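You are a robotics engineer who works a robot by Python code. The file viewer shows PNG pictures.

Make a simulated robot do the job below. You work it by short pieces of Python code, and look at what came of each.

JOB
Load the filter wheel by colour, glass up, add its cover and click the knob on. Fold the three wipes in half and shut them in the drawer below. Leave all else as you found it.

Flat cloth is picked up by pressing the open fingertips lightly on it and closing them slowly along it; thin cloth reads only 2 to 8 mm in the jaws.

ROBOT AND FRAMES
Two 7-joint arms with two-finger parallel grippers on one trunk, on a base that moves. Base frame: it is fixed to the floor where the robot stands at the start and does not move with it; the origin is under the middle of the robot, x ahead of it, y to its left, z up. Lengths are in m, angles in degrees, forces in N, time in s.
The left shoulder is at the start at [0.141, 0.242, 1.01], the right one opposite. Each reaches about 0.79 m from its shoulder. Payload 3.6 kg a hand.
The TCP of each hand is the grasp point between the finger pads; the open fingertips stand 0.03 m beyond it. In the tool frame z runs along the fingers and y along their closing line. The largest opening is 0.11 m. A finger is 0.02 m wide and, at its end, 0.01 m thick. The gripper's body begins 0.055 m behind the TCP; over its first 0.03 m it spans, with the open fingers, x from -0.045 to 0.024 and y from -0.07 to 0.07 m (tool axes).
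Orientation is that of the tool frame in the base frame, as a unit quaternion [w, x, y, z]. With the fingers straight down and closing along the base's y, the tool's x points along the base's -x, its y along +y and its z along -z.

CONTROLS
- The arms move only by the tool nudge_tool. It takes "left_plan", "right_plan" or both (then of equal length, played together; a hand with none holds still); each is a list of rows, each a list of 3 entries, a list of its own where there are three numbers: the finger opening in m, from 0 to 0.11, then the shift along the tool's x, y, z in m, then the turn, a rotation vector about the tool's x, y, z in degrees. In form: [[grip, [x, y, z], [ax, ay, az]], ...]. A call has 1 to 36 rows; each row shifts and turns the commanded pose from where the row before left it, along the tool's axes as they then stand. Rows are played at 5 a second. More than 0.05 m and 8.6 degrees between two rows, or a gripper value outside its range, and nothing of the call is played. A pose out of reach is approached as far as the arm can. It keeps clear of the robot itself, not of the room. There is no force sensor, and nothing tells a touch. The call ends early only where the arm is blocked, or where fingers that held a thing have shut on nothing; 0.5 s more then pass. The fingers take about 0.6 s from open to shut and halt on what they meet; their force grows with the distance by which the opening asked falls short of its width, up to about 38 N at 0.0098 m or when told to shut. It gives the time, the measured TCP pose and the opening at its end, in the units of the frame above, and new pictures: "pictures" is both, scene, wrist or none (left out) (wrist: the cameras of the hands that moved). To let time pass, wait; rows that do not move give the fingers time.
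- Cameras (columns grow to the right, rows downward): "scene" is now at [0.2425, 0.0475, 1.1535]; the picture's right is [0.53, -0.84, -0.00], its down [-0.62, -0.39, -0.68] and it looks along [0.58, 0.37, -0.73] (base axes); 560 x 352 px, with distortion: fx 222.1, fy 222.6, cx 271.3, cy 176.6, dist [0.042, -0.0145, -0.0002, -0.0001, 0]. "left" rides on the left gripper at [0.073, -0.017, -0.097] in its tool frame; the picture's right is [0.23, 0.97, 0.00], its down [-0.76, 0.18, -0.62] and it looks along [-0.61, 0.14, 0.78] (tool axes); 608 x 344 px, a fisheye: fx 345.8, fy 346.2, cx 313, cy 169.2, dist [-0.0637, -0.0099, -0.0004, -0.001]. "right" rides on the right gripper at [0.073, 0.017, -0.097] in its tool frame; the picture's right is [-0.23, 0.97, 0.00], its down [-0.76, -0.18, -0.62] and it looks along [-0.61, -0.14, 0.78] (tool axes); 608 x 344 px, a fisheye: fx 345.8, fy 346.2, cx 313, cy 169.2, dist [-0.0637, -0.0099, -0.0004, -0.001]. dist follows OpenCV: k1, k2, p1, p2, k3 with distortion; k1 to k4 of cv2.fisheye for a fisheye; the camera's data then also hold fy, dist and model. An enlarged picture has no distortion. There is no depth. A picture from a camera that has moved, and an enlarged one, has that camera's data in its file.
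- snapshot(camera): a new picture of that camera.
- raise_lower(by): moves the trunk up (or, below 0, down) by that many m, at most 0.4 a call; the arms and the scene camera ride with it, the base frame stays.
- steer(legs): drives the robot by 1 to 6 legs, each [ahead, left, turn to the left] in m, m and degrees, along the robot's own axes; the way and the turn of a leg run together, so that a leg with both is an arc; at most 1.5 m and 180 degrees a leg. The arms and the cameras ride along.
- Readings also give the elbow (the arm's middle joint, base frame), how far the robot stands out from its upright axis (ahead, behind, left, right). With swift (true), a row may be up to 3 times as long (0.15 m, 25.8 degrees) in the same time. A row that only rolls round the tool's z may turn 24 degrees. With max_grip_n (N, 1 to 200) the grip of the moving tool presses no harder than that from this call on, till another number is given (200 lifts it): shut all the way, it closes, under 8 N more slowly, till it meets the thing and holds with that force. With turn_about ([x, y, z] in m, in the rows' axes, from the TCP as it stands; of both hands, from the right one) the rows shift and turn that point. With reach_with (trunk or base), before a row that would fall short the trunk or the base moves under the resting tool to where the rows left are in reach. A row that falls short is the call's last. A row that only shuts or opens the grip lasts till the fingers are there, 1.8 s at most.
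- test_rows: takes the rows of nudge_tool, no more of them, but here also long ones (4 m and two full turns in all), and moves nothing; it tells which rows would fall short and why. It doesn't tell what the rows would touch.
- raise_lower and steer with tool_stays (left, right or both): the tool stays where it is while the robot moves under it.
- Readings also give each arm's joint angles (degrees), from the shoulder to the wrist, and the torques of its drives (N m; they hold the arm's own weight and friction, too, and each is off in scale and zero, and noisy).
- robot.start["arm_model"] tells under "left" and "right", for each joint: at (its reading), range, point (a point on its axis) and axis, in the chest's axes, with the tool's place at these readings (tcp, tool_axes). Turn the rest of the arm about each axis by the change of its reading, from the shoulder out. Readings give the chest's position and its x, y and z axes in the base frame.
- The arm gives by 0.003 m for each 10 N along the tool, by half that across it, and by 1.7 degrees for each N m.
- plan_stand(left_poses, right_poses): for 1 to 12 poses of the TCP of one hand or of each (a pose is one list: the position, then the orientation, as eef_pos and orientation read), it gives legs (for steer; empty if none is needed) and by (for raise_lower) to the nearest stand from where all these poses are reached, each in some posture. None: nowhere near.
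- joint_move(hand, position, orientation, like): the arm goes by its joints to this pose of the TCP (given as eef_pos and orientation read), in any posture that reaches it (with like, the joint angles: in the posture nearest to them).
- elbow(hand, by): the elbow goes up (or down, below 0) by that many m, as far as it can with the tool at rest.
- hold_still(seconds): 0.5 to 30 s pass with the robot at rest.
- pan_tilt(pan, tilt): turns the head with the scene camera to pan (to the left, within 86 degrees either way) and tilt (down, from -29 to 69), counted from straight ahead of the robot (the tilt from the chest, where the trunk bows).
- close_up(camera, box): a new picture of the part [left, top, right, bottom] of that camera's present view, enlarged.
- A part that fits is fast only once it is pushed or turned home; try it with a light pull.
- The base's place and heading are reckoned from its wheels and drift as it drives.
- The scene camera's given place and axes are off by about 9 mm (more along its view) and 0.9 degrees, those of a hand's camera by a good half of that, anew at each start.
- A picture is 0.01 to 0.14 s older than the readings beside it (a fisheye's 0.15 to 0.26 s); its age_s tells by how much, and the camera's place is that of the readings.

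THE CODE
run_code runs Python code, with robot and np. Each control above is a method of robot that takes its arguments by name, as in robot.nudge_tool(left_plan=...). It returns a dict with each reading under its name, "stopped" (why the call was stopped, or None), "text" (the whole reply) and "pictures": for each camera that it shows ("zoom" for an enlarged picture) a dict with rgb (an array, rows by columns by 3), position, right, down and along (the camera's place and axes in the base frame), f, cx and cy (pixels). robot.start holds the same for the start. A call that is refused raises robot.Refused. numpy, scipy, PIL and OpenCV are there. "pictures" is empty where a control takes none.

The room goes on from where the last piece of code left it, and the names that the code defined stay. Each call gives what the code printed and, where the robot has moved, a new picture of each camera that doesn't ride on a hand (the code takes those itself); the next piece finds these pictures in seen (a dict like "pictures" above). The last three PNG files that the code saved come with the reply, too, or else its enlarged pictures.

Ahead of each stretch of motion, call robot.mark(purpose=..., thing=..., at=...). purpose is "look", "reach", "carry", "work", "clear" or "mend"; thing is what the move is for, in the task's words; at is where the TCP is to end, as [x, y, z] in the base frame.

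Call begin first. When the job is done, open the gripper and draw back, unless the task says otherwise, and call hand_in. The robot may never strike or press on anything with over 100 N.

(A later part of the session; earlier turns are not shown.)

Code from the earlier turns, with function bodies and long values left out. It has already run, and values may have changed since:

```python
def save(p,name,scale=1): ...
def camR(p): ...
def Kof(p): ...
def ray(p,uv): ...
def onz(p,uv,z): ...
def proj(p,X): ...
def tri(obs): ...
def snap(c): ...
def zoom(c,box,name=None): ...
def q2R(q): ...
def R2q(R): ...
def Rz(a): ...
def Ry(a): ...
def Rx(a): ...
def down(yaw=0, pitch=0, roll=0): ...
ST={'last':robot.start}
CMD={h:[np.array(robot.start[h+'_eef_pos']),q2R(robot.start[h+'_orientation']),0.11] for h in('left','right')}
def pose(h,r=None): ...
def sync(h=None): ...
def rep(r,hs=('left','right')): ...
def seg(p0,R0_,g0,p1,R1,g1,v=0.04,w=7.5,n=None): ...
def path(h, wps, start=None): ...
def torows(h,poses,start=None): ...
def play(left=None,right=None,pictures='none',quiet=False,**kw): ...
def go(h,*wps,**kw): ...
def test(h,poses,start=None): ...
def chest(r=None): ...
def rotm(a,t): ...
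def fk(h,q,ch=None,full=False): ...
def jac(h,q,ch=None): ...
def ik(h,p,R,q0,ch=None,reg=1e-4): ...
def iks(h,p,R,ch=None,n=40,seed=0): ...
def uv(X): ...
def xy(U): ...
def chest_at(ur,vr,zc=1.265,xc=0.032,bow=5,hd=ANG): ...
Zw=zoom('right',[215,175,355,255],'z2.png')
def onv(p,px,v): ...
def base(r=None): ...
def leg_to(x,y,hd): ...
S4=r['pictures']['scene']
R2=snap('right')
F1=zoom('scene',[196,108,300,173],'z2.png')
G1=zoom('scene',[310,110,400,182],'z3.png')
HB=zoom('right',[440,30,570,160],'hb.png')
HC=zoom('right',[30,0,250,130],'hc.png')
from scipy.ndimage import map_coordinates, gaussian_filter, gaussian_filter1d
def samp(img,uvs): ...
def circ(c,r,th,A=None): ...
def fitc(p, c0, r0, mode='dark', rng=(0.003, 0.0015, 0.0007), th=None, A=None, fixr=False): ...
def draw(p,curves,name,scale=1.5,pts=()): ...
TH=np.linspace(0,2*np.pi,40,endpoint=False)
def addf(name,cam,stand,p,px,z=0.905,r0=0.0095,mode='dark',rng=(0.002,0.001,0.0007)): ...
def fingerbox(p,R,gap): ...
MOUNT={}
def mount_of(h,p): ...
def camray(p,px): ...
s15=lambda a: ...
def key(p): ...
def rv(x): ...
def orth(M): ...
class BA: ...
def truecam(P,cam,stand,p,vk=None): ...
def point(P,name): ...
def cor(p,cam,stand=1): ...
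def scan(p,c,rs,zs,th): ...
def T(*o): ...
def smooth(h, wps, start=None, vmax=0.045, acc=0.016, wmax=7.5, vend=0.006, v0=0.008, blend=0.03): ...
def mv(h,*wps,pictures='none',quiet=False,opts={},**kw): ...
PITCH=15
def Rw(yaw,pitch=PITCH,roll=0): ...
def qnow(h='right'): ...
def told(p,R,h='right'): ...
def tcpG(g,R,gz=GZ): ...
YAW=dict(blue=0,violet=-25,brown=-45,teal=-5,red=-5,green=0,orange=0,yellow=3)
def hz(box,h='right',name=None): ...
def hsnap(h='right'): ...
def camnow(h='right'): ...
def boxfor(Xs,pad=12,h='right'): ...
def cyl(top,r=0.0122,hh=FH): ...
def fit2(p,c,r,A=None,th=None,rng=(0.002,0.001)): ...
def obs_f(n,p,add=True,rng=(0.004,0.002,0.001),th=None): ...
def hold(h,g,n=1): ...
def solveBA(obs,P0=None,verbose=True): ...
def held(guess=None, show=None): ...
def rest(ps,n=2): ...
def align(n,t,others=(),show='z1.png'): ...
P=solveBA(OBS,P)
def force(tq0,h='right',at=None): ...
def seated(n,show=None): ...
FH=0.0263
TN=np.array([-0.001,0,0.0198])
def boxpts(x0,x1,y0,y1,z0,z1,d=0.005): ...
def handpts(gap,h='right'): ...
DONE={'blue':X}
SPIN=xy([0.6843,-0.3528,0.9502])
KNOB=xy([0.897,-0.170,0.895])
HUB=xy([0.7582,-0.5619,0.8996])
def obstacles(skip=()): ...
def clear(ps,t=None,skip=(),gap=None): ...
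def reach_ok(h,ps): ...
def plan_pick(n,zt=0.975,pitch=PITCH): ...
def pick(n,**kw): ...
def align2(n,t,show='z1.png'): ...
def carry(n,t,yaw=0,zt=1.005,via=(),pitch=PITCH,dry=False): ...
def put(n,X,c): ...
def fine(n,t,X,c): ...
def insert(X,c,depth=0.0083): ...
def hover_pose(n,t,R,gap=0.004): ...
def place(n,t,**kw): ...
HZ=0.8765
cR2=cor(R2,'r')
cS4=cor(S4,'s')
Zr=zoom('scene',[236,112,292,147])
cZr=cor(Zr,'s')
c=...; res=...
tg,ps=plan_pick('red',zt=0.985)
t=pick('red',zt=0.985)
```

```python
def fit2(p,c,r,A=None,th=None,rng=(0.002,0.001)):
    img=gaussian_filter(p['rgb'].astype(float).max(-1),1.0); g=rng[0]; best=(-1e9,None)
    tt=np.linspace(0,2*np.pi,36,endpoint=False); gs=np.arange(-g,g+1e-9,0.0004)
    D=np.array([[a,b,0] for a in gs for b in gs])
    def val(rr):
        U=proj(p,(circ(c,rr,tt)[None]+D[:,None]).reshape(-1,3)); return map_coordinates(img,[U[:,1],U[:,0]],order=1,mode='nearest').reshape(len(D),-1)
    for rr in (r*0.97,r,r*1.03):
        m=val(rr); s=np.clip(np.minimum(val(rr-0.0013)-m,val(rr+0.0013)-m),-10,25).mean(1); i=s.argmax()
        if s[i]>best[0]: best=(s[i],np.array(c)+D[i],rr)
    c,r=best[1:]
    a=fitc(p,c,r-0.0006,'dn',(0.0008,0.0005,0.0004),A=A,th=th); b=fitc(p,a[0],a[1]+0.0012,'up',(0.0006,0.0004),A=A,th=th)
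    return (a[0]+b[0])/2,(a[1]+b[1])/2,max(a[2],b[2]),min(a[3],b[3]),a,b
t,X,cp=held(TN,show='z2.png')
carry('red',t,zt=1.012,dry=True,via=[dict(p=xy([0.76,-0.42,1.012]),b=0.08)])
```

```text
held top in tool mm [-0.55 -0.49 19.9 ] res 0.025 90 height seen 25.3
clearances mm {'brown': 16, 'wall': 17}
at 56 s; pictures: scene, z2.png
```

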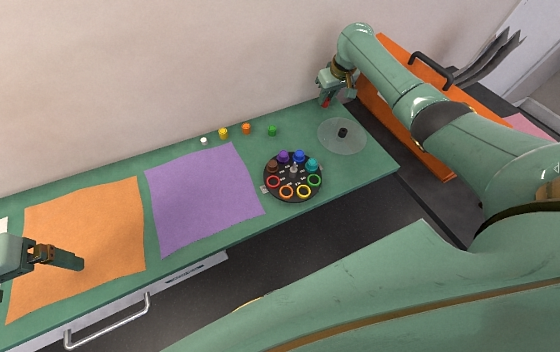

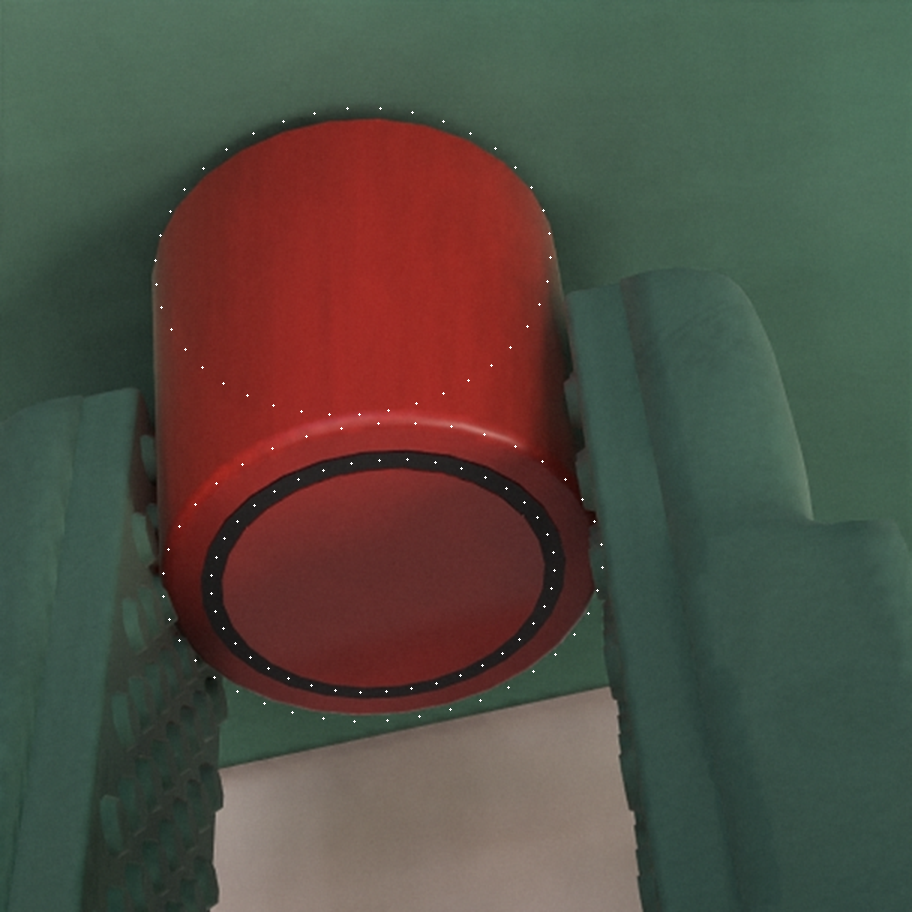

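```python
place('red',t,zt=1.008,via=[dict(p=xy([0.76,-0.42,1.012]),b=0.08)])
print(uv(ST['last']['right_elbow']))
```

```text
clearances mm {'brown': 16, 'wall': 17}
t 59.3 stopped: None
  right [ 0.7257 -0.1471  0.954 ] err mm [ 0.7 -0.6 -0.1] deg [-0.2 -0.   0.1] gap 0.0236 j [40.0, 36.3, -55.8, 127.4, 86.2, -131.9, 114.8] tq [7.89, 3.25, 5.13, 3.44, -0.17, 0.0, 0.08]
held top in tool mm [-0.37 -0.52 19.57] res 0.035 90 height seen 25.2
   brown [ 0.01 -0.25 -0.17] 0.041 84
dz -0.1 own ring d [ 1.22 -0.05  0.  ] 0.027 70
filter - ring (u,v) mm [ 0.07 -0.39] bottom above rim 4.12
t 60.6 stopped: None
  right [ 0.7259 -0.146   0.9418] err mm [1.  0.1 0.3] deg [-0.2 -0.   0. ] gap 0.0236 j [38.3, 35.9, -55.8, 126.1, 82.7, -129.5, 112.3] tq [7.56, 1.5, 4.66, 3.76, -0.22, 0.02, 0.03]
F [-0.0994 -0.5132 -0.169 ]
red top vs ring (u,v,z) mm [ 1.5  0.7 17.6] res 0.026
[ 0.5125 -0.5455  1.0511]
at 61 s; pictures: scene, z1.png, z3.png
```

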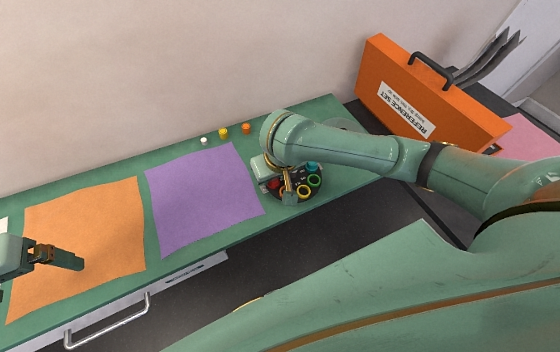

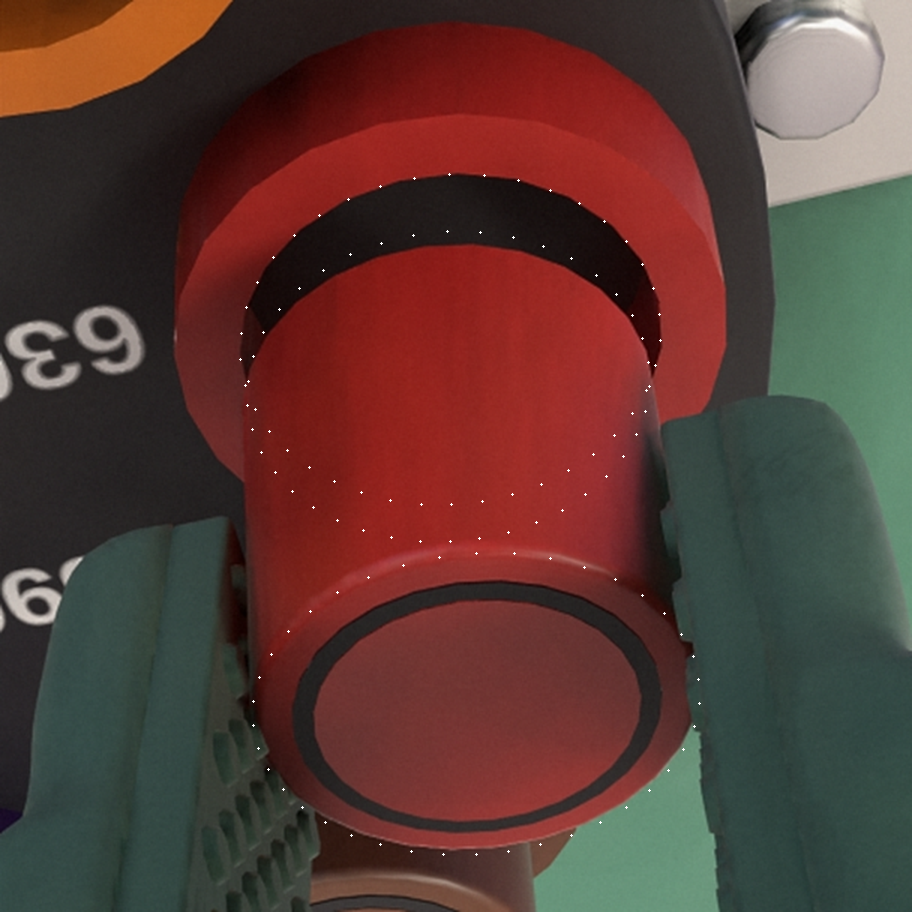

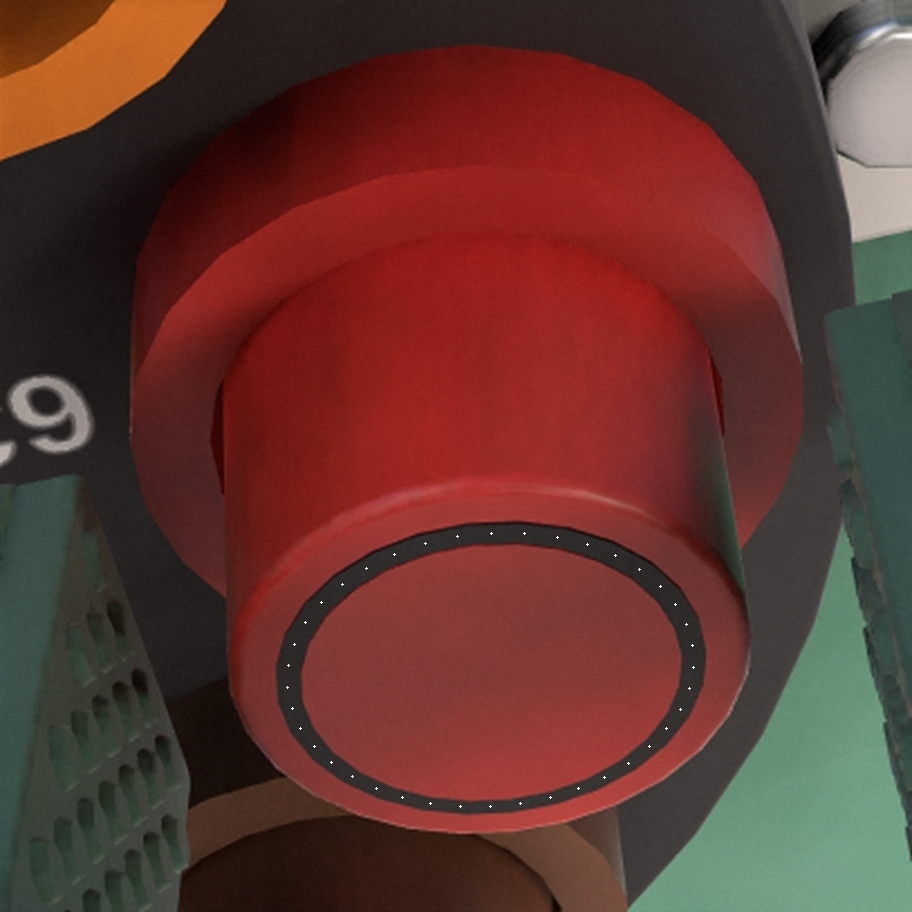

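```python
TN=np.array([-0.001,0,0.019])
t=pick('green',zt=0.98,pitch=10)
carry('green',t,zt=0.98,pitch=10,dry=True,via=[dict(p=xy([0.70,-0.412,0.982]),b=0.05)])
```

```text
clearances mm {'spindle': 18, 'brown': 15, 'red': 3}
t 65.1 stopped: None
  right [ 0.9068 -0.1832  0.9256] err mm [0.8 0.3 0.7] deg [0.2 0.1 0.2] gap 0.0239 j [48.5, 26.8, -41.7, 82.6, 78.9, -115.0, 70.2] tq [11.46, 3.3, 4.91, 3.68, -0.08, 0.04, 0.08]
held top in tool mm [-0.75 -0.53 20.06] res 0.026 90 height seen 25.3
clearances mm {'blue': 16, 'teal': 12}
at 65 s; pictures: scene, z2.png
```

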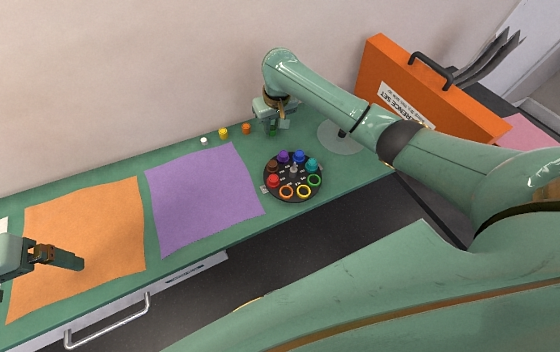

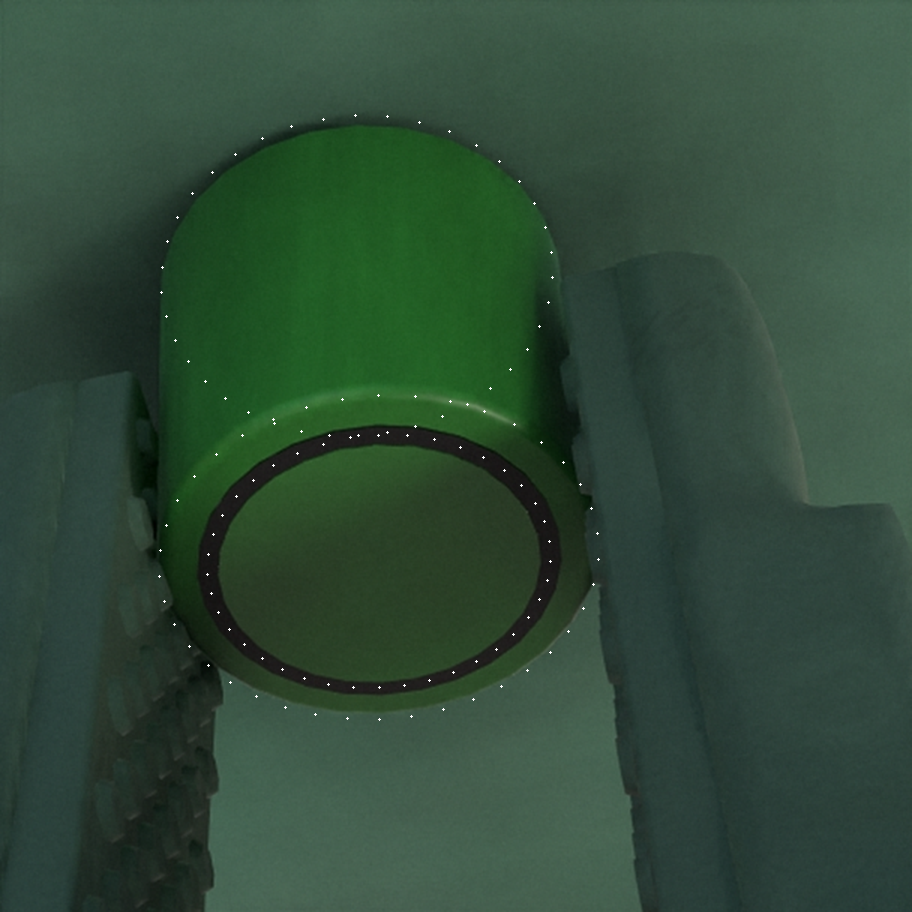

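```python
place('green',t,zt=0.98,pitch=10,via=[dict(p=xy([0.70,-0.412,0.982]),b=0.05)])
```

```text
clearances mm {'blue': 16, 'teal': 12}
t 67.4 stopped: None
  right [ 0.7088 -0.2506  0.9542] err mm [-0.5 -0.1  0. ] deg [-0.1 -0.   0.1] gap 0.0239 j [26.8, 54.4, -40.5, 134.9, 90.4, -122.1, 100.5] tq [6.21, 7.7, 5.14, 3.15, -0.06, -0.04, 0.11]
held top in tool mm [-0.65 -0.57 19.9 ] res 0.027 90 height seen 25.2
   yellow [ 1.29  0.95 -0.85] 0.024 90
   orange [ 1.25  0.95 -0.57] 0.033 90
dz -0.53 own ring d [1.07 0.93 0.  ] 0.024 70
filter - ring (u,v) mm [-0.77 -0.82] bottom above rim 4.29
t 68.1 stopped: None
  right [ 0.7102 -0.2497  0.9516] err mm [ 0.3 -0.2 -0.1] deg [-0.1 -0.   0.1] gap 0.0239 j [26.7, 54.0, -40.6, 134.4, 89.9, -121.9, 100.0] tq [6.35, 8.25, 5.03, 3.23, -0.14, -0.04, 0.07]
held top in tool mm [-0.66 -0.57 19.92] res 0.03 90 height seen 25.2
   yellow [ 1.34  0.28 -0.14] 0.026 90
   orange [1.32 0.27 0.11] 0.033 90
dz -0.01 own ring d [1.23 0.24 0.  ] 0.023 70
filter - ring (u,v) mm [0.67 0.3 ] bottom above rim 1.43
t 69.0 stopped: None
  right [ 0.7094 -0.2499  0.9419] err mm [0.1 0.  0.1] deg [-0.1  0.1  0.1] gap 0.0239 j [25.1, 53.6, -40.6, 133.6, 87.2, -120.3, 98.4] tq [5.89, 7.57, 4.65, 3.34, -0.08, 0.07, 0.09]
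F [-0.0228 -0.6032  0.8967]
green top vs ring (u,v,z) mm [ 1.2  0.5 16.8] res 0.025
at 70 s; pictures: scene, z1.png, z3.png
```

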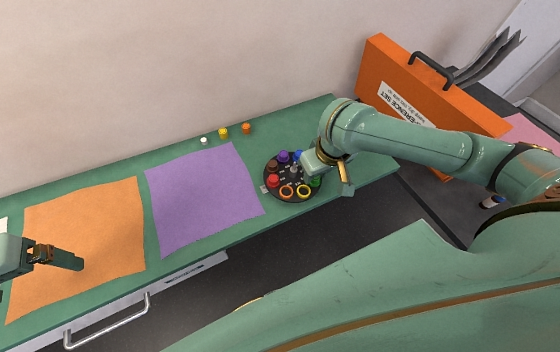

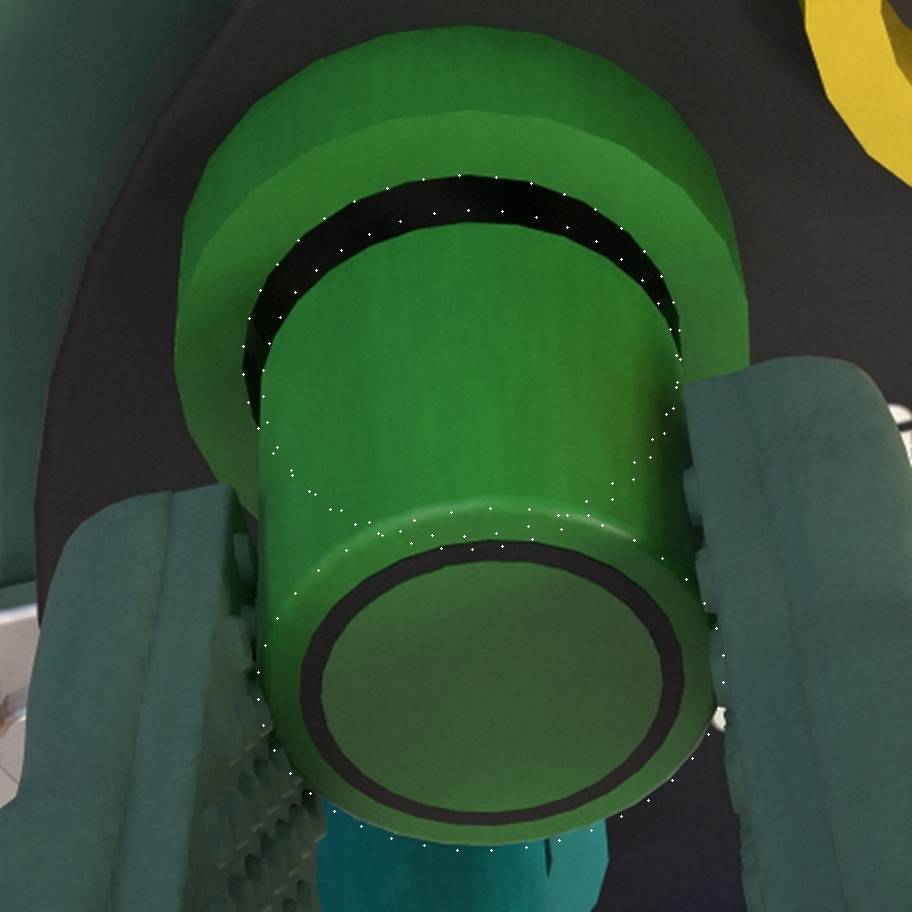

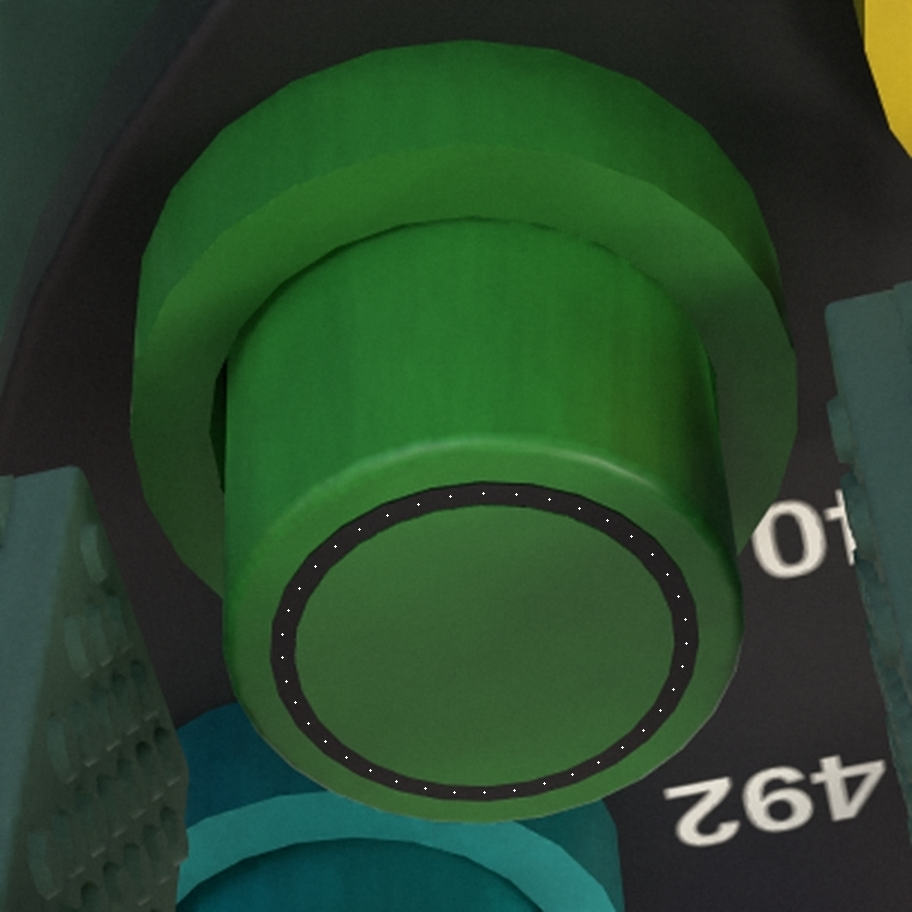

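```python
def plan_pick(n,zt=0.975,pitch=PITCH,via=()):
    R=Rw(YAW[n],pitch); tg=told(point(P,'f_'+n)[0]-R@TN,R); p0=CMD['right'][0]
    ps=smooth('right',[dict(p=[p0[0],p0[1],zt],b=0.018)]+[dict(v) for v in via]+[dict(p=[tg[0],tg[1],min(zt,tg[2]+0.055)],R=R,g=0.044,b=0.025),dict(p=tg,g=0.04)])
    return tg,ps
t=pick('orange',zt=1.0,pitch=11,via=[dict(p=xy([0.74,-0.36,1.0]),b=0.05)])
carry('orange',t,zt=0.98,pitch=11,dry=True,via=[dict(p=xy([0.70,-0.293,0.982]),b=0.05)])
```

```text
clearances mm {'spindle': 14, 'collar': 18, 'teal': 17, 'green': 3, 'wall': 18}
t 74.2 stopped: None
  right [ 0.9296 -0.1079  0.9255] err mm [-0.1 -0.3  0.4] deg [ 0.2 -0.1  0.1] gap 0.0239 j [55.1, 14.8, -45.1, 68.8, 71.8, -110.4, 68.8] tq [13.5, 0.27, 4.78, 4.1, -0.14, 0.09, 0.05]
held top in tool mm [-0.48 -0.54 19.47] res 0.038 90 height seen 25.4
clearances mm {'brown': 17, 'red': 11, 'wall': 18}
at 74 s; pictures: scene, z2.png
```

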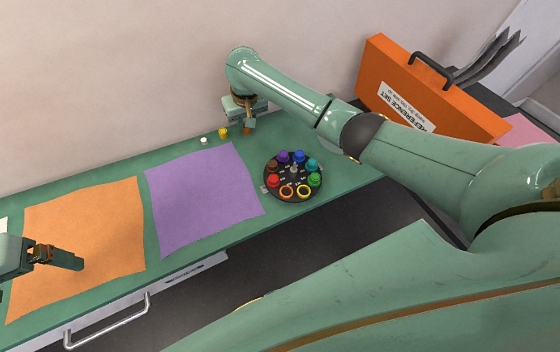

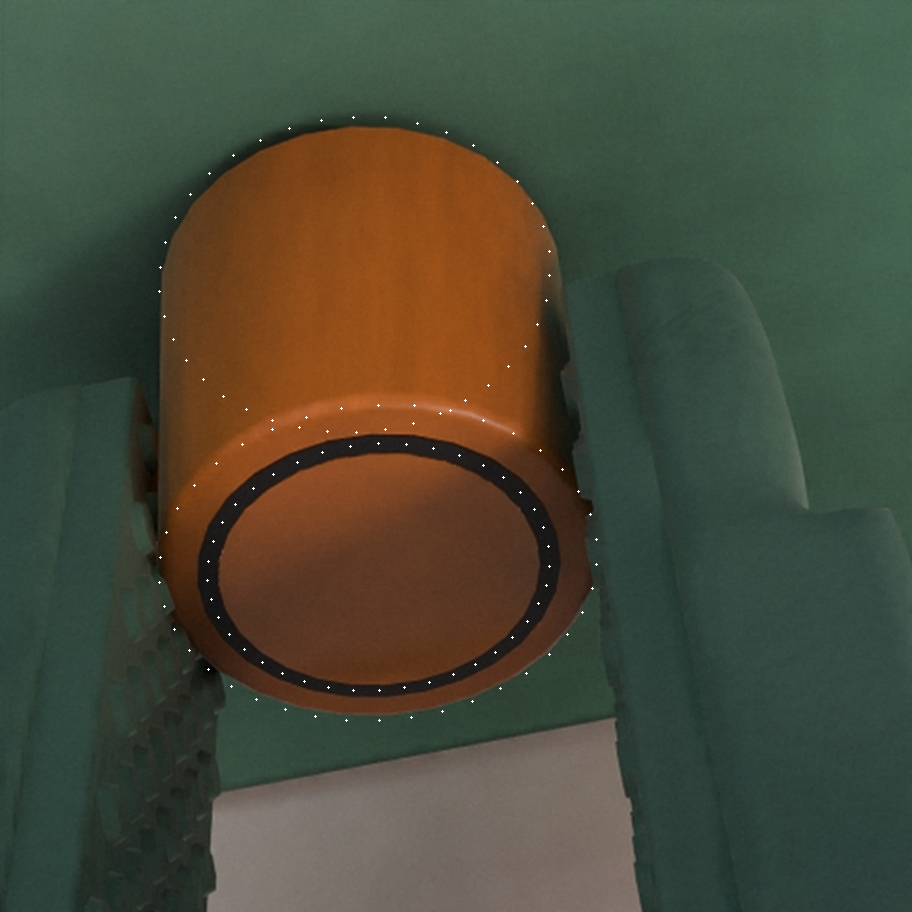

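```python
KN1=hz(boxfor(cyl(KNOB,0.01,0.018),pad=6),name='z2.png')
place('orange',t,zt=0.98,pitch=11,via=[dict(p=xy([0.70,-0.293,0.982]),b=0.05)])
```

```text
clearances mm {'brown': 17, 'red': 11, 'wall': 18}
t 76.6 stopped: None
  right [ 0.6905 -0.172   0.9545] err mm [-0.3 -0.4  0.7] deg [ 0.1  0.2 -0. ] gap 0.0239 j [36.1, 40.5, -53.6, 133.9, 92.9, -135.9, 119.7] tq [7.79, 4.24, 4.86, 2.95, -0.08, -0.05, 0.09]
held top in tool mm [-0.59 -0.64 19.7 ] res 0.026 90 height seen 25.4
   green [-0.25 -0.33 -0.5 ] 0.025 90
   yellow [ 1.24  0.12 -0.69] 0.028 90
   red [-3.65 -0.02  1.87] 0.173 89
dz -0.44 own ring d [1.28 0.27 0.  ] 0.026 70
filter - ring (u,v) mm [-0.58 -0.31] bottom above rim 4.58
t 77.9 stopped: None
  right [ 0.6911 -0.1714  0.9415] err mm [-0.2 -0.2  0.8] deg [0.1 0.2 0.1] gap 0.0239 j [33.7, 39.9, -53.2, 132.5, 88.8, -133.6, 116.4] tq [6.71, 3.05, 4.68, 3.16, -0.21, 0.02, 0.03]
F [-0.7114 -0.8663  0.7907]
orange top vs ring (u,v,z) mm [ 1.6  0.5 16.8] res 0.025
at 78 s; pictures: scene, z2.png, z1.png, z3.png
```

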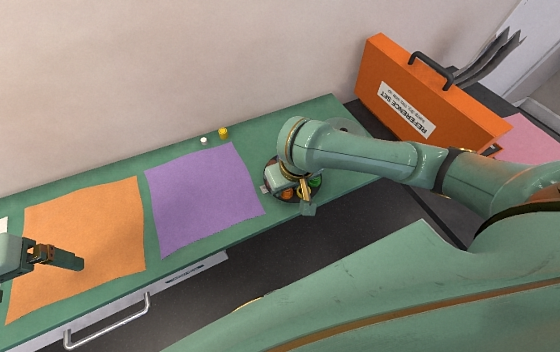

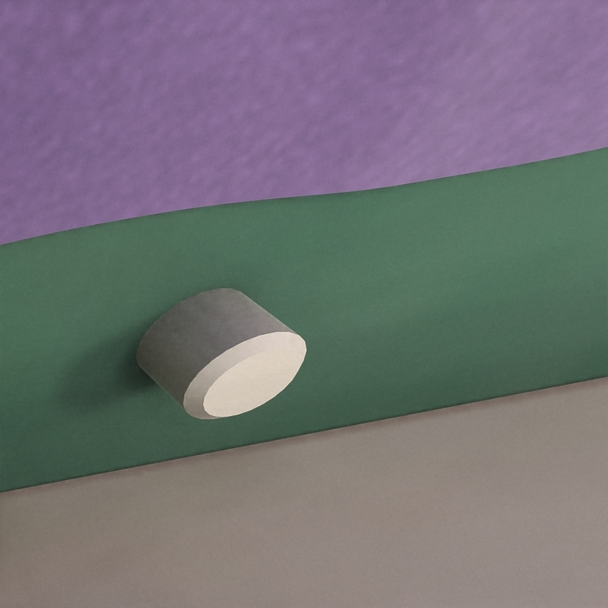

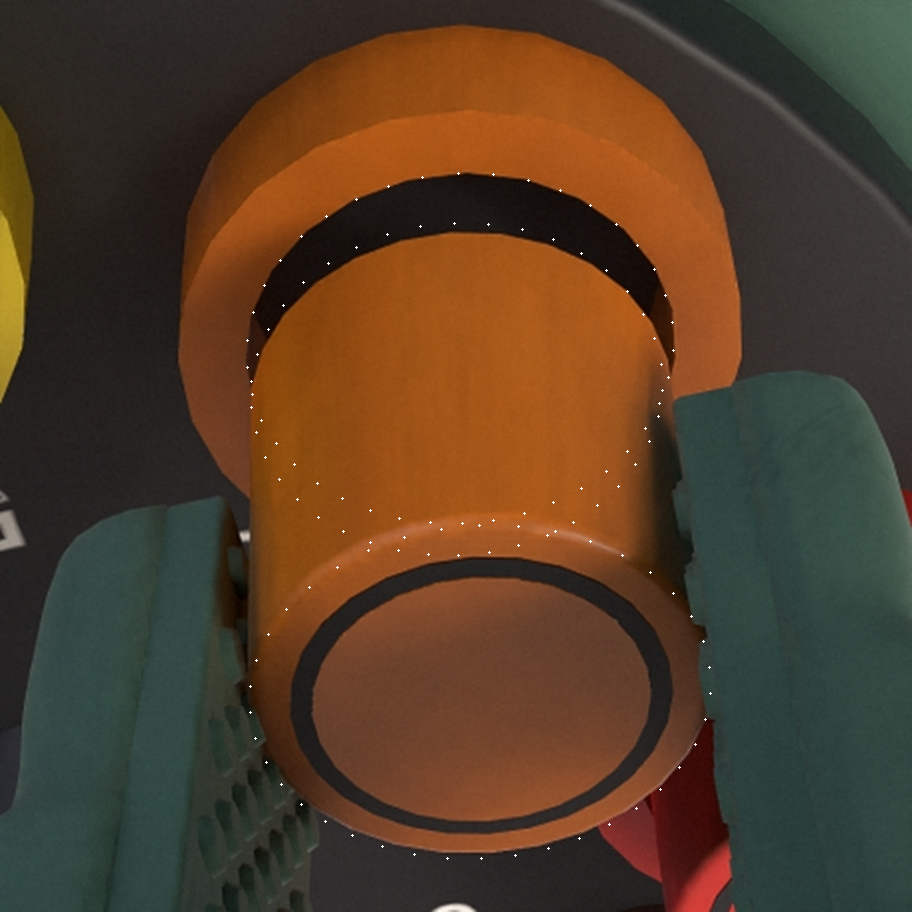

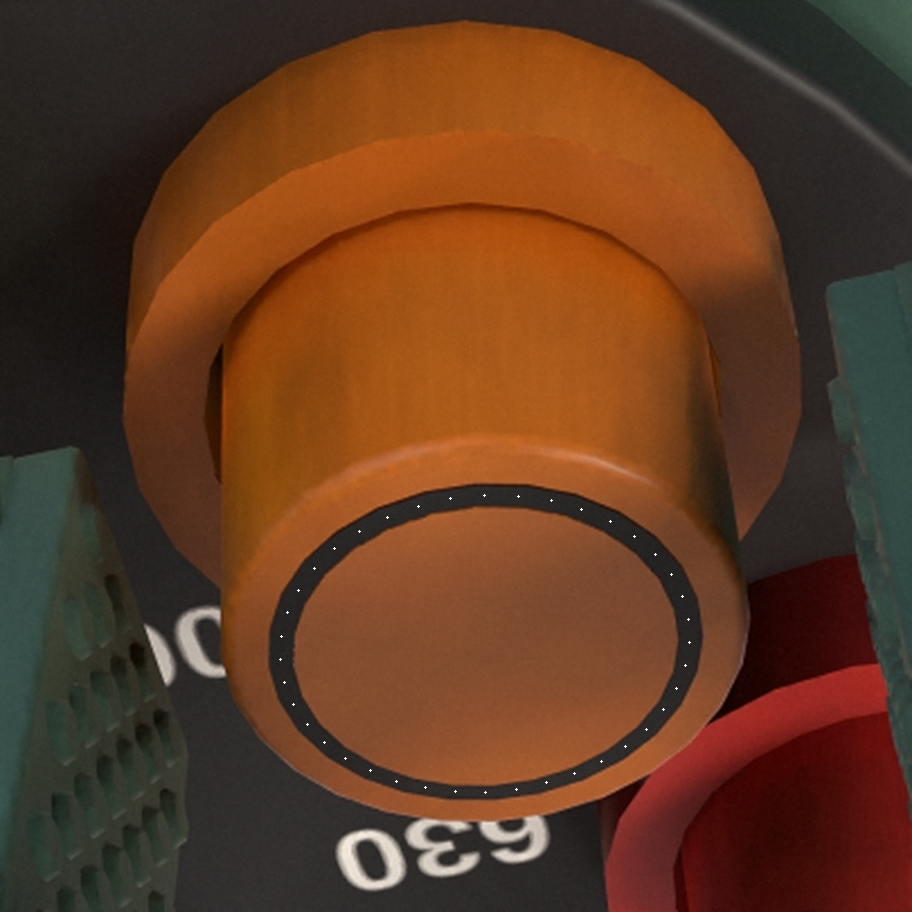

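```python
YAW['yellow']=1
t=pick('yellow',zt=0.98,pitch=13.5,via=[dict(p=xy([0.68,-0.29,0.98]),b=0.03)])
KN2=hz(boxfor(cyl(KNOB,0.01,0.018),pad=6),name='z3.png')
carry('yellow',t,zt=0.978,pitch=13.5,dry=True,via=[dict(p=xy([0.655,-0.29,0.98]),b=0.06)])
```

```text
clearances mm {'knob': 17, 'red': 15, 'orange': 3, 'wall': 12}
t 82.7 stopped: None
  right [ 0.9231 -0.0382  0.9255] err mm [ 0.7 -0.6  0.5] deg [-0.   0.2 -0.2] gap 0.0239 j [58.0, 5.8, -48.5, 61.9, 65.9, -106.3, 70.6] tq [13.82, -2.14, 4.53, 4.57, -0.04, -0.04, 0.0]
held top in tool mm [-0.48 -0.51 19.6 ] res 0.019 90 height seen 25.3
clearances mm {'brown': 19, 'red': 14, 'green': 9, 'orange': 7, 'wall': 12}
at 83 s; pictures: scene, z2.png, z3.png
```

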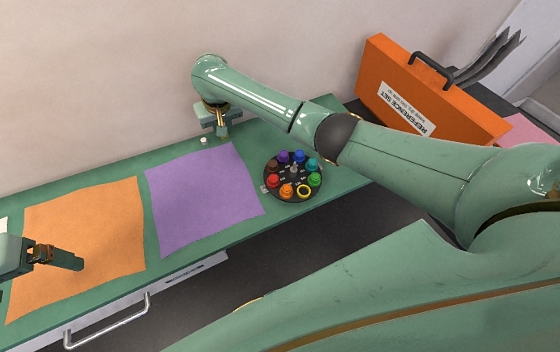

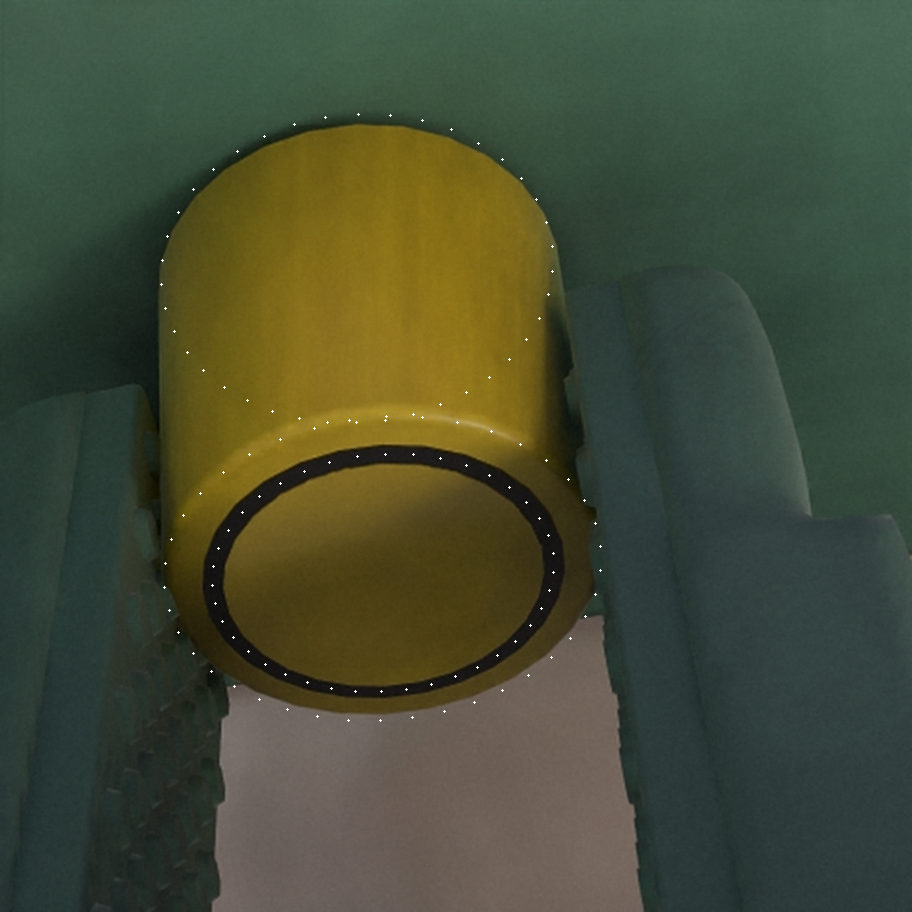

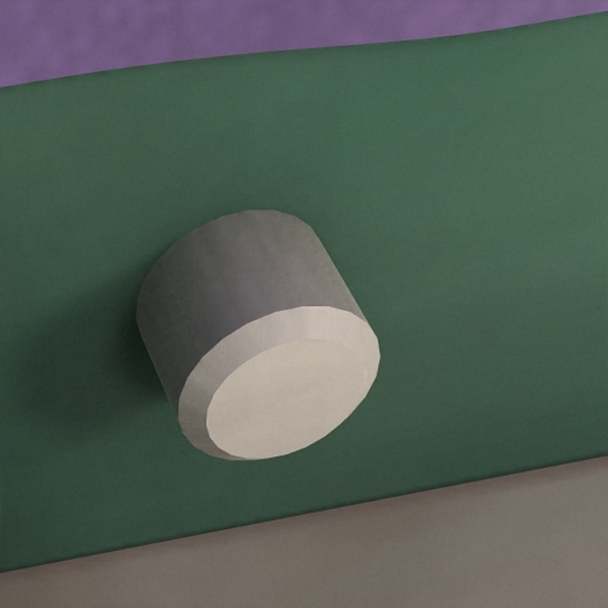

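```python
def put(n,X,c,op=0.032):
    r=play(right=insert(X,c,0.0085))
    e=pose('right')[0]-CMD['right'][0]; F=force(ST['tq0'],at=X-[0,0,0.03]); print('F',F)
    assert e[2]<0.0015 and abs(F[2])<5, 'resistance'
    robot.mark(purpose='clear',thing=n+' filter',at=(CMD['right'][0]+[0,0,0.04]).tolist())
    play(right=hold('right',op,1),quiet=True)
    DONE[n]=seated(n,'z3.png')
place('yellow',t,zt=0.978,pitch=13.5,via=[dict(p=xy([0.655,-0.29,0.98]),b=0.06)])
```

```text
clearances mm {'brown': 19, 'red': 14, 'green': 9, 'orange': 7, 'wall': 12}
t 85.5 stopped: None
  right [ 0.6827 -0.2157  0.9542] err mm [-0.2 -0.7  0.7] deg [-0.  -0.   0.2] gap 0.0239 j [25.2, 47.4, -44.0, 139.9, 86.4, -131.0, 110.7] tq [6.29, 6.47, 4.12, 3.41, -0.08, -0.12, 0.15]
held top in tool mm [-0.35 -0.58 19.41] res 0.022 90 height seen 25.3
   green [-0.29 -0.36  0.3 ] 0.044 90
   orange [-0.25 -0.23  0.46] 0.033 90
   red [-0.77 -0.49 -0.34] 0.041 90
dz 0.12 own ring d [ 1.24 -0.07  0.  ] 0.024 70
filter - ring (u,v) mm [-0.82 -0.21] bottom above rim 4.64
t 86.2 stopped: None
  right [ 0.6834 -0.2152  0.9509] err mm [-0.3 -0.5  0.2] deg [-0.1  0.1  0.2] gap 0.0239 j [24.6, 47.2, -44.0, 139.4, 85.3, -130.3, 109.8] tq [5.74, 5.9, 4.4, 3.73, -0.18, -0.03, 0.16]
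held top in tool mm [-0.41 -0.6  19.56] res 0.026 90 height seen 25.3
   green [ 0.07 -0.07 -0.2 ] 0.049 90
   orange [ 0.22  0.01 -0.12] 0.029 90
   red [-0.41 -0.29 -0.81] 0.042 90
dz -0.31 own ring d [1.56 0.22 0.  ] 0.028 70
filter - ring (u,v) mm [-0.42 -0.47] bottom above rim 1.34
t 87.2 stopped: None
  right [ 0.6844 -0.2143  0.9416] err mm [ 0.4 -0.2  0.8] deg [-0.1  0.1  0.3] gap 0.0239 j [23.2, 46.6, -44.0, 138.2, 82.4, -128.5, 107.6] tq [5.64, 5.34, 4.68, 3.41, -0.2, 0.03, -0.01]
F [-0.9093 -0.5163  1.1015]
yellow top vs ring (u,v,z) mm [ 1.5  0.1 17. ] res 0.028
at 88 s; pictures: scene, z1.png, z3.png
```

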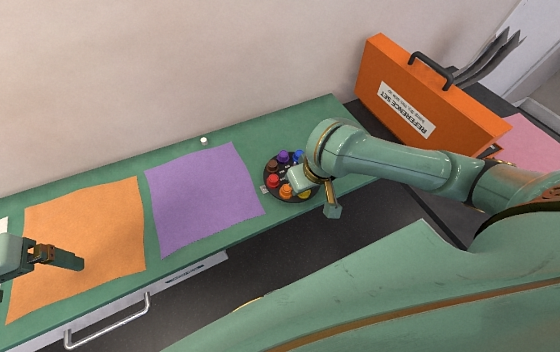

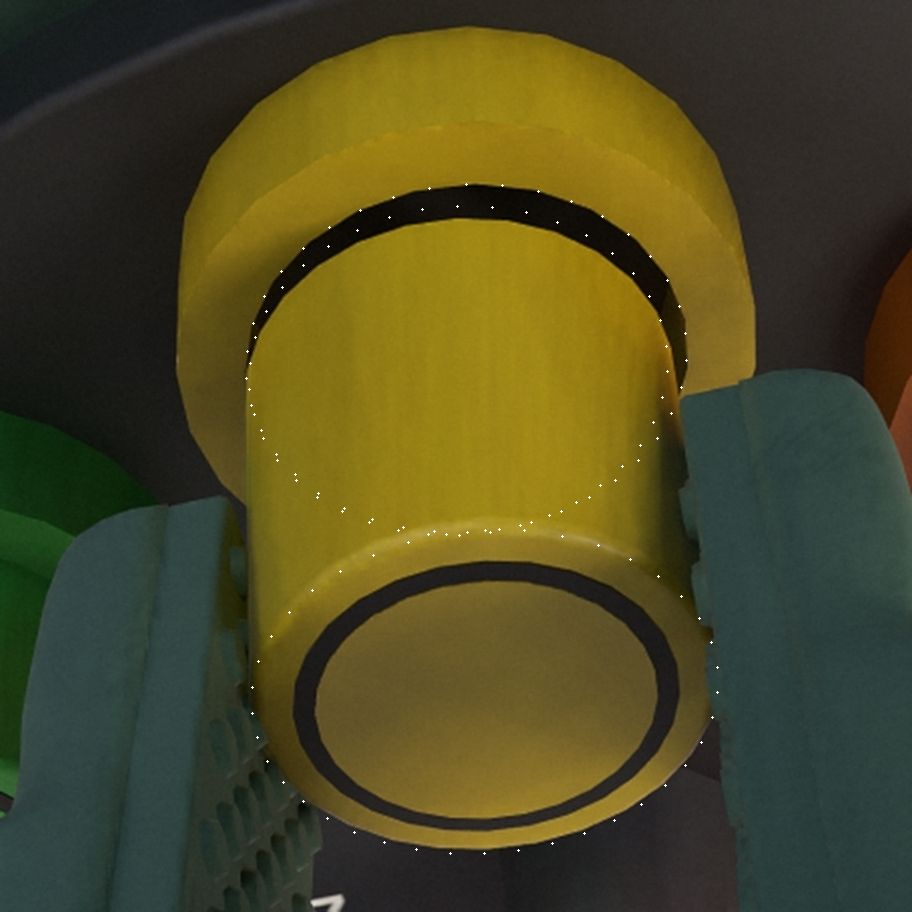

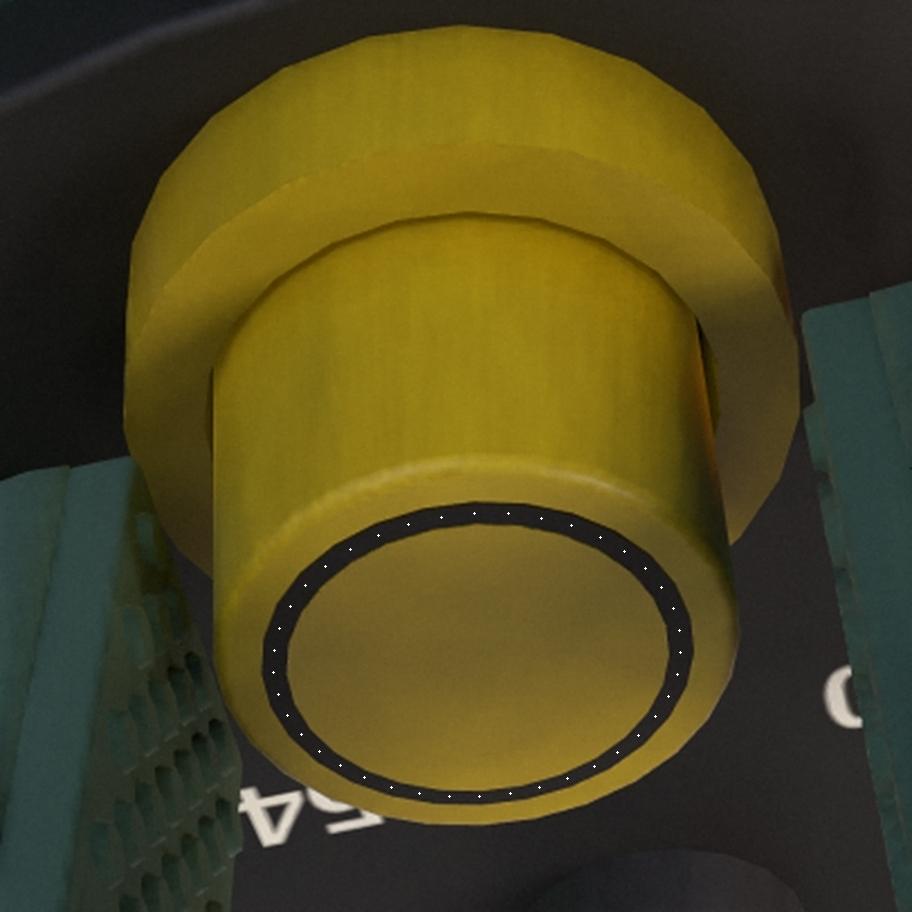

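```python
CV1=hz(boxfor(cyl(HUB,0.011,0.02),pad=6)); SP1=hz(boxfor(cyl(SPIN,0.01,0.03),pad=6))
cc=cor(CV1,'r'); cHC=cor(HC,'r'); cZw=cor(Zw,'r',0); cG1=cor(G1,'s')
for p in (cHC,cZw,cG1,cc):
    a=fitc(p,HUB,0.0045,'up',(0.002,0.001,0.0005)); b=fitc(p,a[0],0.011,'edge',(0.0015,0.0008,0.0005)); print('hole',uv(a[0]),a[1:], 'outer',uv(b[0]),b[1:])
draw(cc,[circ(a[0],a[1],TH),circ(b[0],b[1],TH)],'z1.png',1.2)
cs=cor(SP1,'r'); draw(cs,[circ(SPIN,0.0025,TH),circ(SPIN-[0,0,0.0296],0.004,TH),circ(SPIN-[0,0,0.0296],0.0095,TH)],'z2.png',1.2)
ck1,ck2=cor(KN1,'r'),cor(KN2,'r')
KNOB=T((ck1,(255,378)),(ck2,(291,398)),(cor(F1,'s'),(42,167.5)),(cor(HB,'r'),(388,372)))
for p in (ck1,ck2):
    a=fitc(p,KNOB,0.007,'edge',(0.0015,0.0007,0.0004)); print(uv(a[0]),a[1:]); an=np.arctan2(*(p['position']-KNOB)[1::-1])
    print('base',scan(p,a[0],np.arange(0.008,0.0105,0.0001),np.arange(0.872,0.881,0.0001),an+np.linspace(-1.4,1.4,40))[0],'shoulder',scan(p,a[0],np.arange(0.008,0.0105,0.0001),KNOB[2]+np.arange(-0.004,-0.0005,0.0001),an+np.linspace(-1.7,1.7,40))[0])
```

```text
hole [ 0.7586 -0.5621  0.8996] (np.float64(0.004621133860397723), np.float64(0.0001437836672811641), np.int64(90)) outer [ 0.7584 -0.562   0.8996] (np.float64(0.012002902487989811), np.float64(0.00011797506850428317), np.int64(90))
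hole [ 0.7579 -0.562   0.8996] (np.float64(0.004677172662413674), np.float64(0.00012368966209808617), np.int64(90)) outer [ 0.7578 -0.5619  0.8996] (np.float64(0.011985748941843344), np.float64(0.0001823474594787747), np.int64(90))
hole [ 0.7587 -0.562   0.8996] (np.float64(0.004679302360687151), np.float64(8.157452485646173e-05), np.int64(90)) outer [ 0.7586 -0.562   0.8996] (np.float64(0.011961769539256225), np.float64(0.0001786309690399784), np.int64(90))
hole [ 0.7588 -0.5609  0.8996] (np.float64(0.004655164503398807), np.float64(7.804559121773634e-05), np.int64(90)) outer [ 0.7587 -0.5608  0.8996] (np.float64(0.011936028665120077), np.float64(0.00013038385104870414), np.int64(90))
[ 0.8964 -0.1707  0.8954] [0.0008, 0.0009, 0.0004, 0.0013]
[ 0.8972 -0.1701  0.8954] (np.float64(0.0070484657575648115), np.float64(6.677640373119794e-05), np.int64(90))
base [20.7628  0.8783  0.0089] shoulder [107.0482   0.8932   0.0088]
[ 0.8973 -0.1705  0.8954] (np.float64(0.006933283420285746), np.float64(2.642657266291662e-05), np.int64(90))
base [31.9836  0.8786  0.009 ] shoulder [111.2549   0.8935   0.009 ]
at 88 s; pictures: z1.png, z2.png
```

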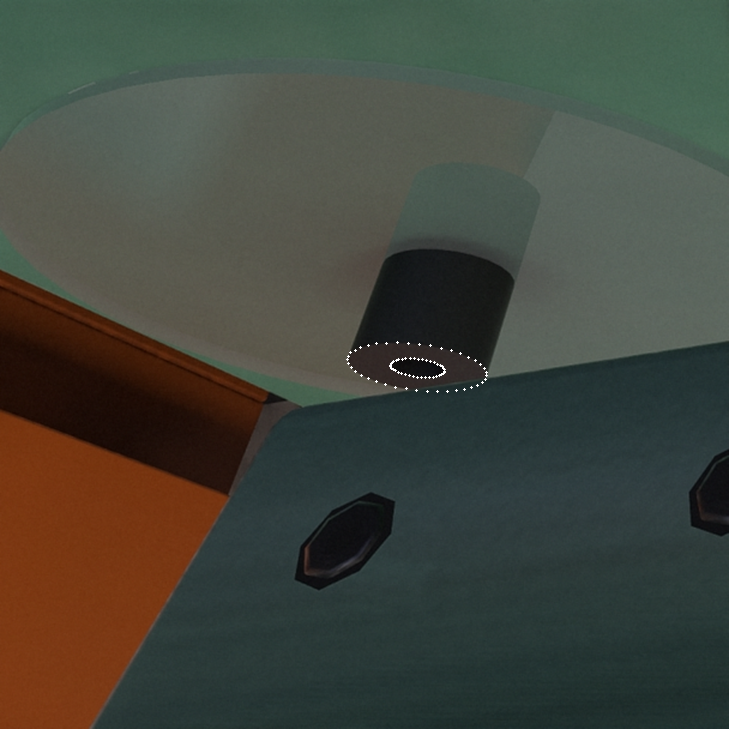

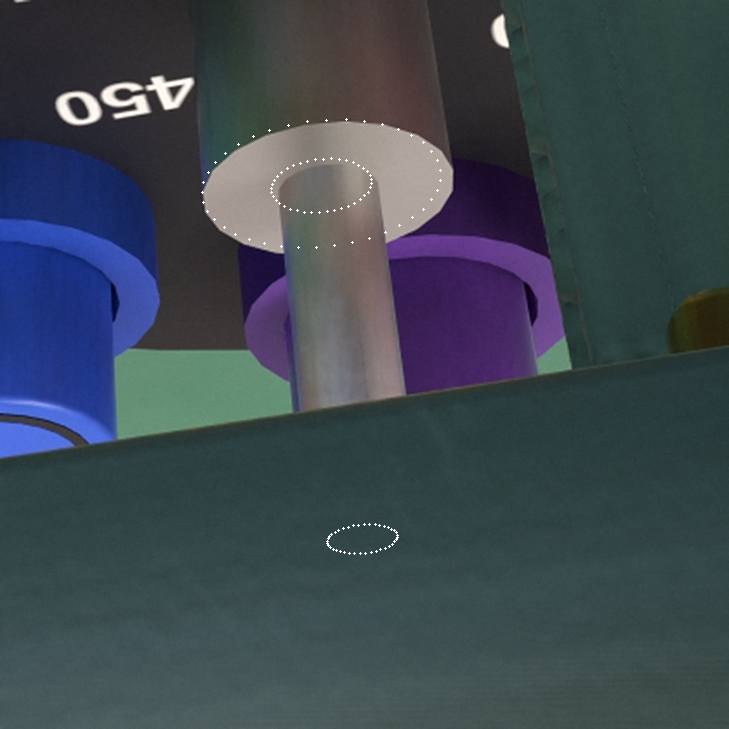

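```python
HUB=xy([0.7588,-0.5615,0.8996]); HR=0.01197; HOLE=0.00466
R=Rw(-12,10); tg=told(HUB-R@np.array([-0.001,0,0.0195]),R); p0=CMD['right'][0]
ps=smooth('right',[dict(p=[p0[0],p0[1],0.98],b=0.018),dict(p=xy([0.645,-0.42,0.982]),b=0.04),dict(p=[tg[0],tg[1],tg[2]+0.05],R=R,g=0.046,b=0.025),dict(p=tg,g=0.04)])
c=clear(ps,skip=('hub',)); assert reach_ok('right',ps) and c>0.0005
robot.mark(purpose='reach',thing='cover',at=tg.tolist())
r=play(right=ps+[ps[-1],(ps[-1][0],ps[-1][1],0.0)],max_grip_n=20)
def tool_of(cp,X):
    mo,mR=MOUNT['right']; ot=mo+mR@P['r'][:3]; Rt=mR@rv(P['r'][3:]); return ot+Rt@(camR(cp).T@(X-cp['position']))
def world_of(t):
    cp=cor(camnow(),'r'); mo,mR=MOUNT['right']; ot=mo+mR@P['r'][:3]; Rt=mR@rv(P['r'][3:]); return cp['position']+camR(cp)@(Rt.T@(t-ot))
def heldhub(t0,show='z1.png'):
    top=world_of(t0); p=hz(boxfor(cyl(top,0.012,0.023),pad=14)); cp=cor(p,'r'); o=cp['position']
    a=fitc(cp,top,HOLE,'up',(0.0025,0.0012,0.0006,0.0004)); an=np.arctan2(*(o-top)[1::-1])
    b=fitc(cp,a[0],HR*a[1]/HOLE,'edge',(0.0008,0.0004),th=np.r_[an+np.linspace(-1.1,1.1,45),an+np.pi+np.linspace(-1.0,1.0,45)])
    Xa=o+(a[0]-o)*HOLE/a[1]; Xb=o+(b[0]-o)*HR/b[1]
    print('hole',np.round(tool_of(cp,Xa)*1e3,2),round(a[2]*1e3,3),'outer',np.round(tool_of(cp,Xb)*1e3,2),round(b[2]*1e3,3),uv(Xb))
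    if show: draw(cp,[circ(a[0],a[1],TH),cyl(Xb,HR,0.019)],show,1.5)
    return tool_of(cp,Xb),Xb,cp,a
tH,XH,cp,a=heldhub(np.array([-0.001,0,0.0195])); save(hsnap(),'r.png',1.5)
```

```text
clearances mm {'green': 5, 'orange': 0, 'yellow': 0}
Traceback (most recent call last):
  File "code61", line 4, in <module>
    c=clear(ps,skip=('hub',)); assert reach_ok('right',ps) and c>0.0005
                                      ^^^^^^^^^^^^^^^^^^^^^^^^^^^^^^^^^
AssertionError
at 88 s; pictures: scene
```

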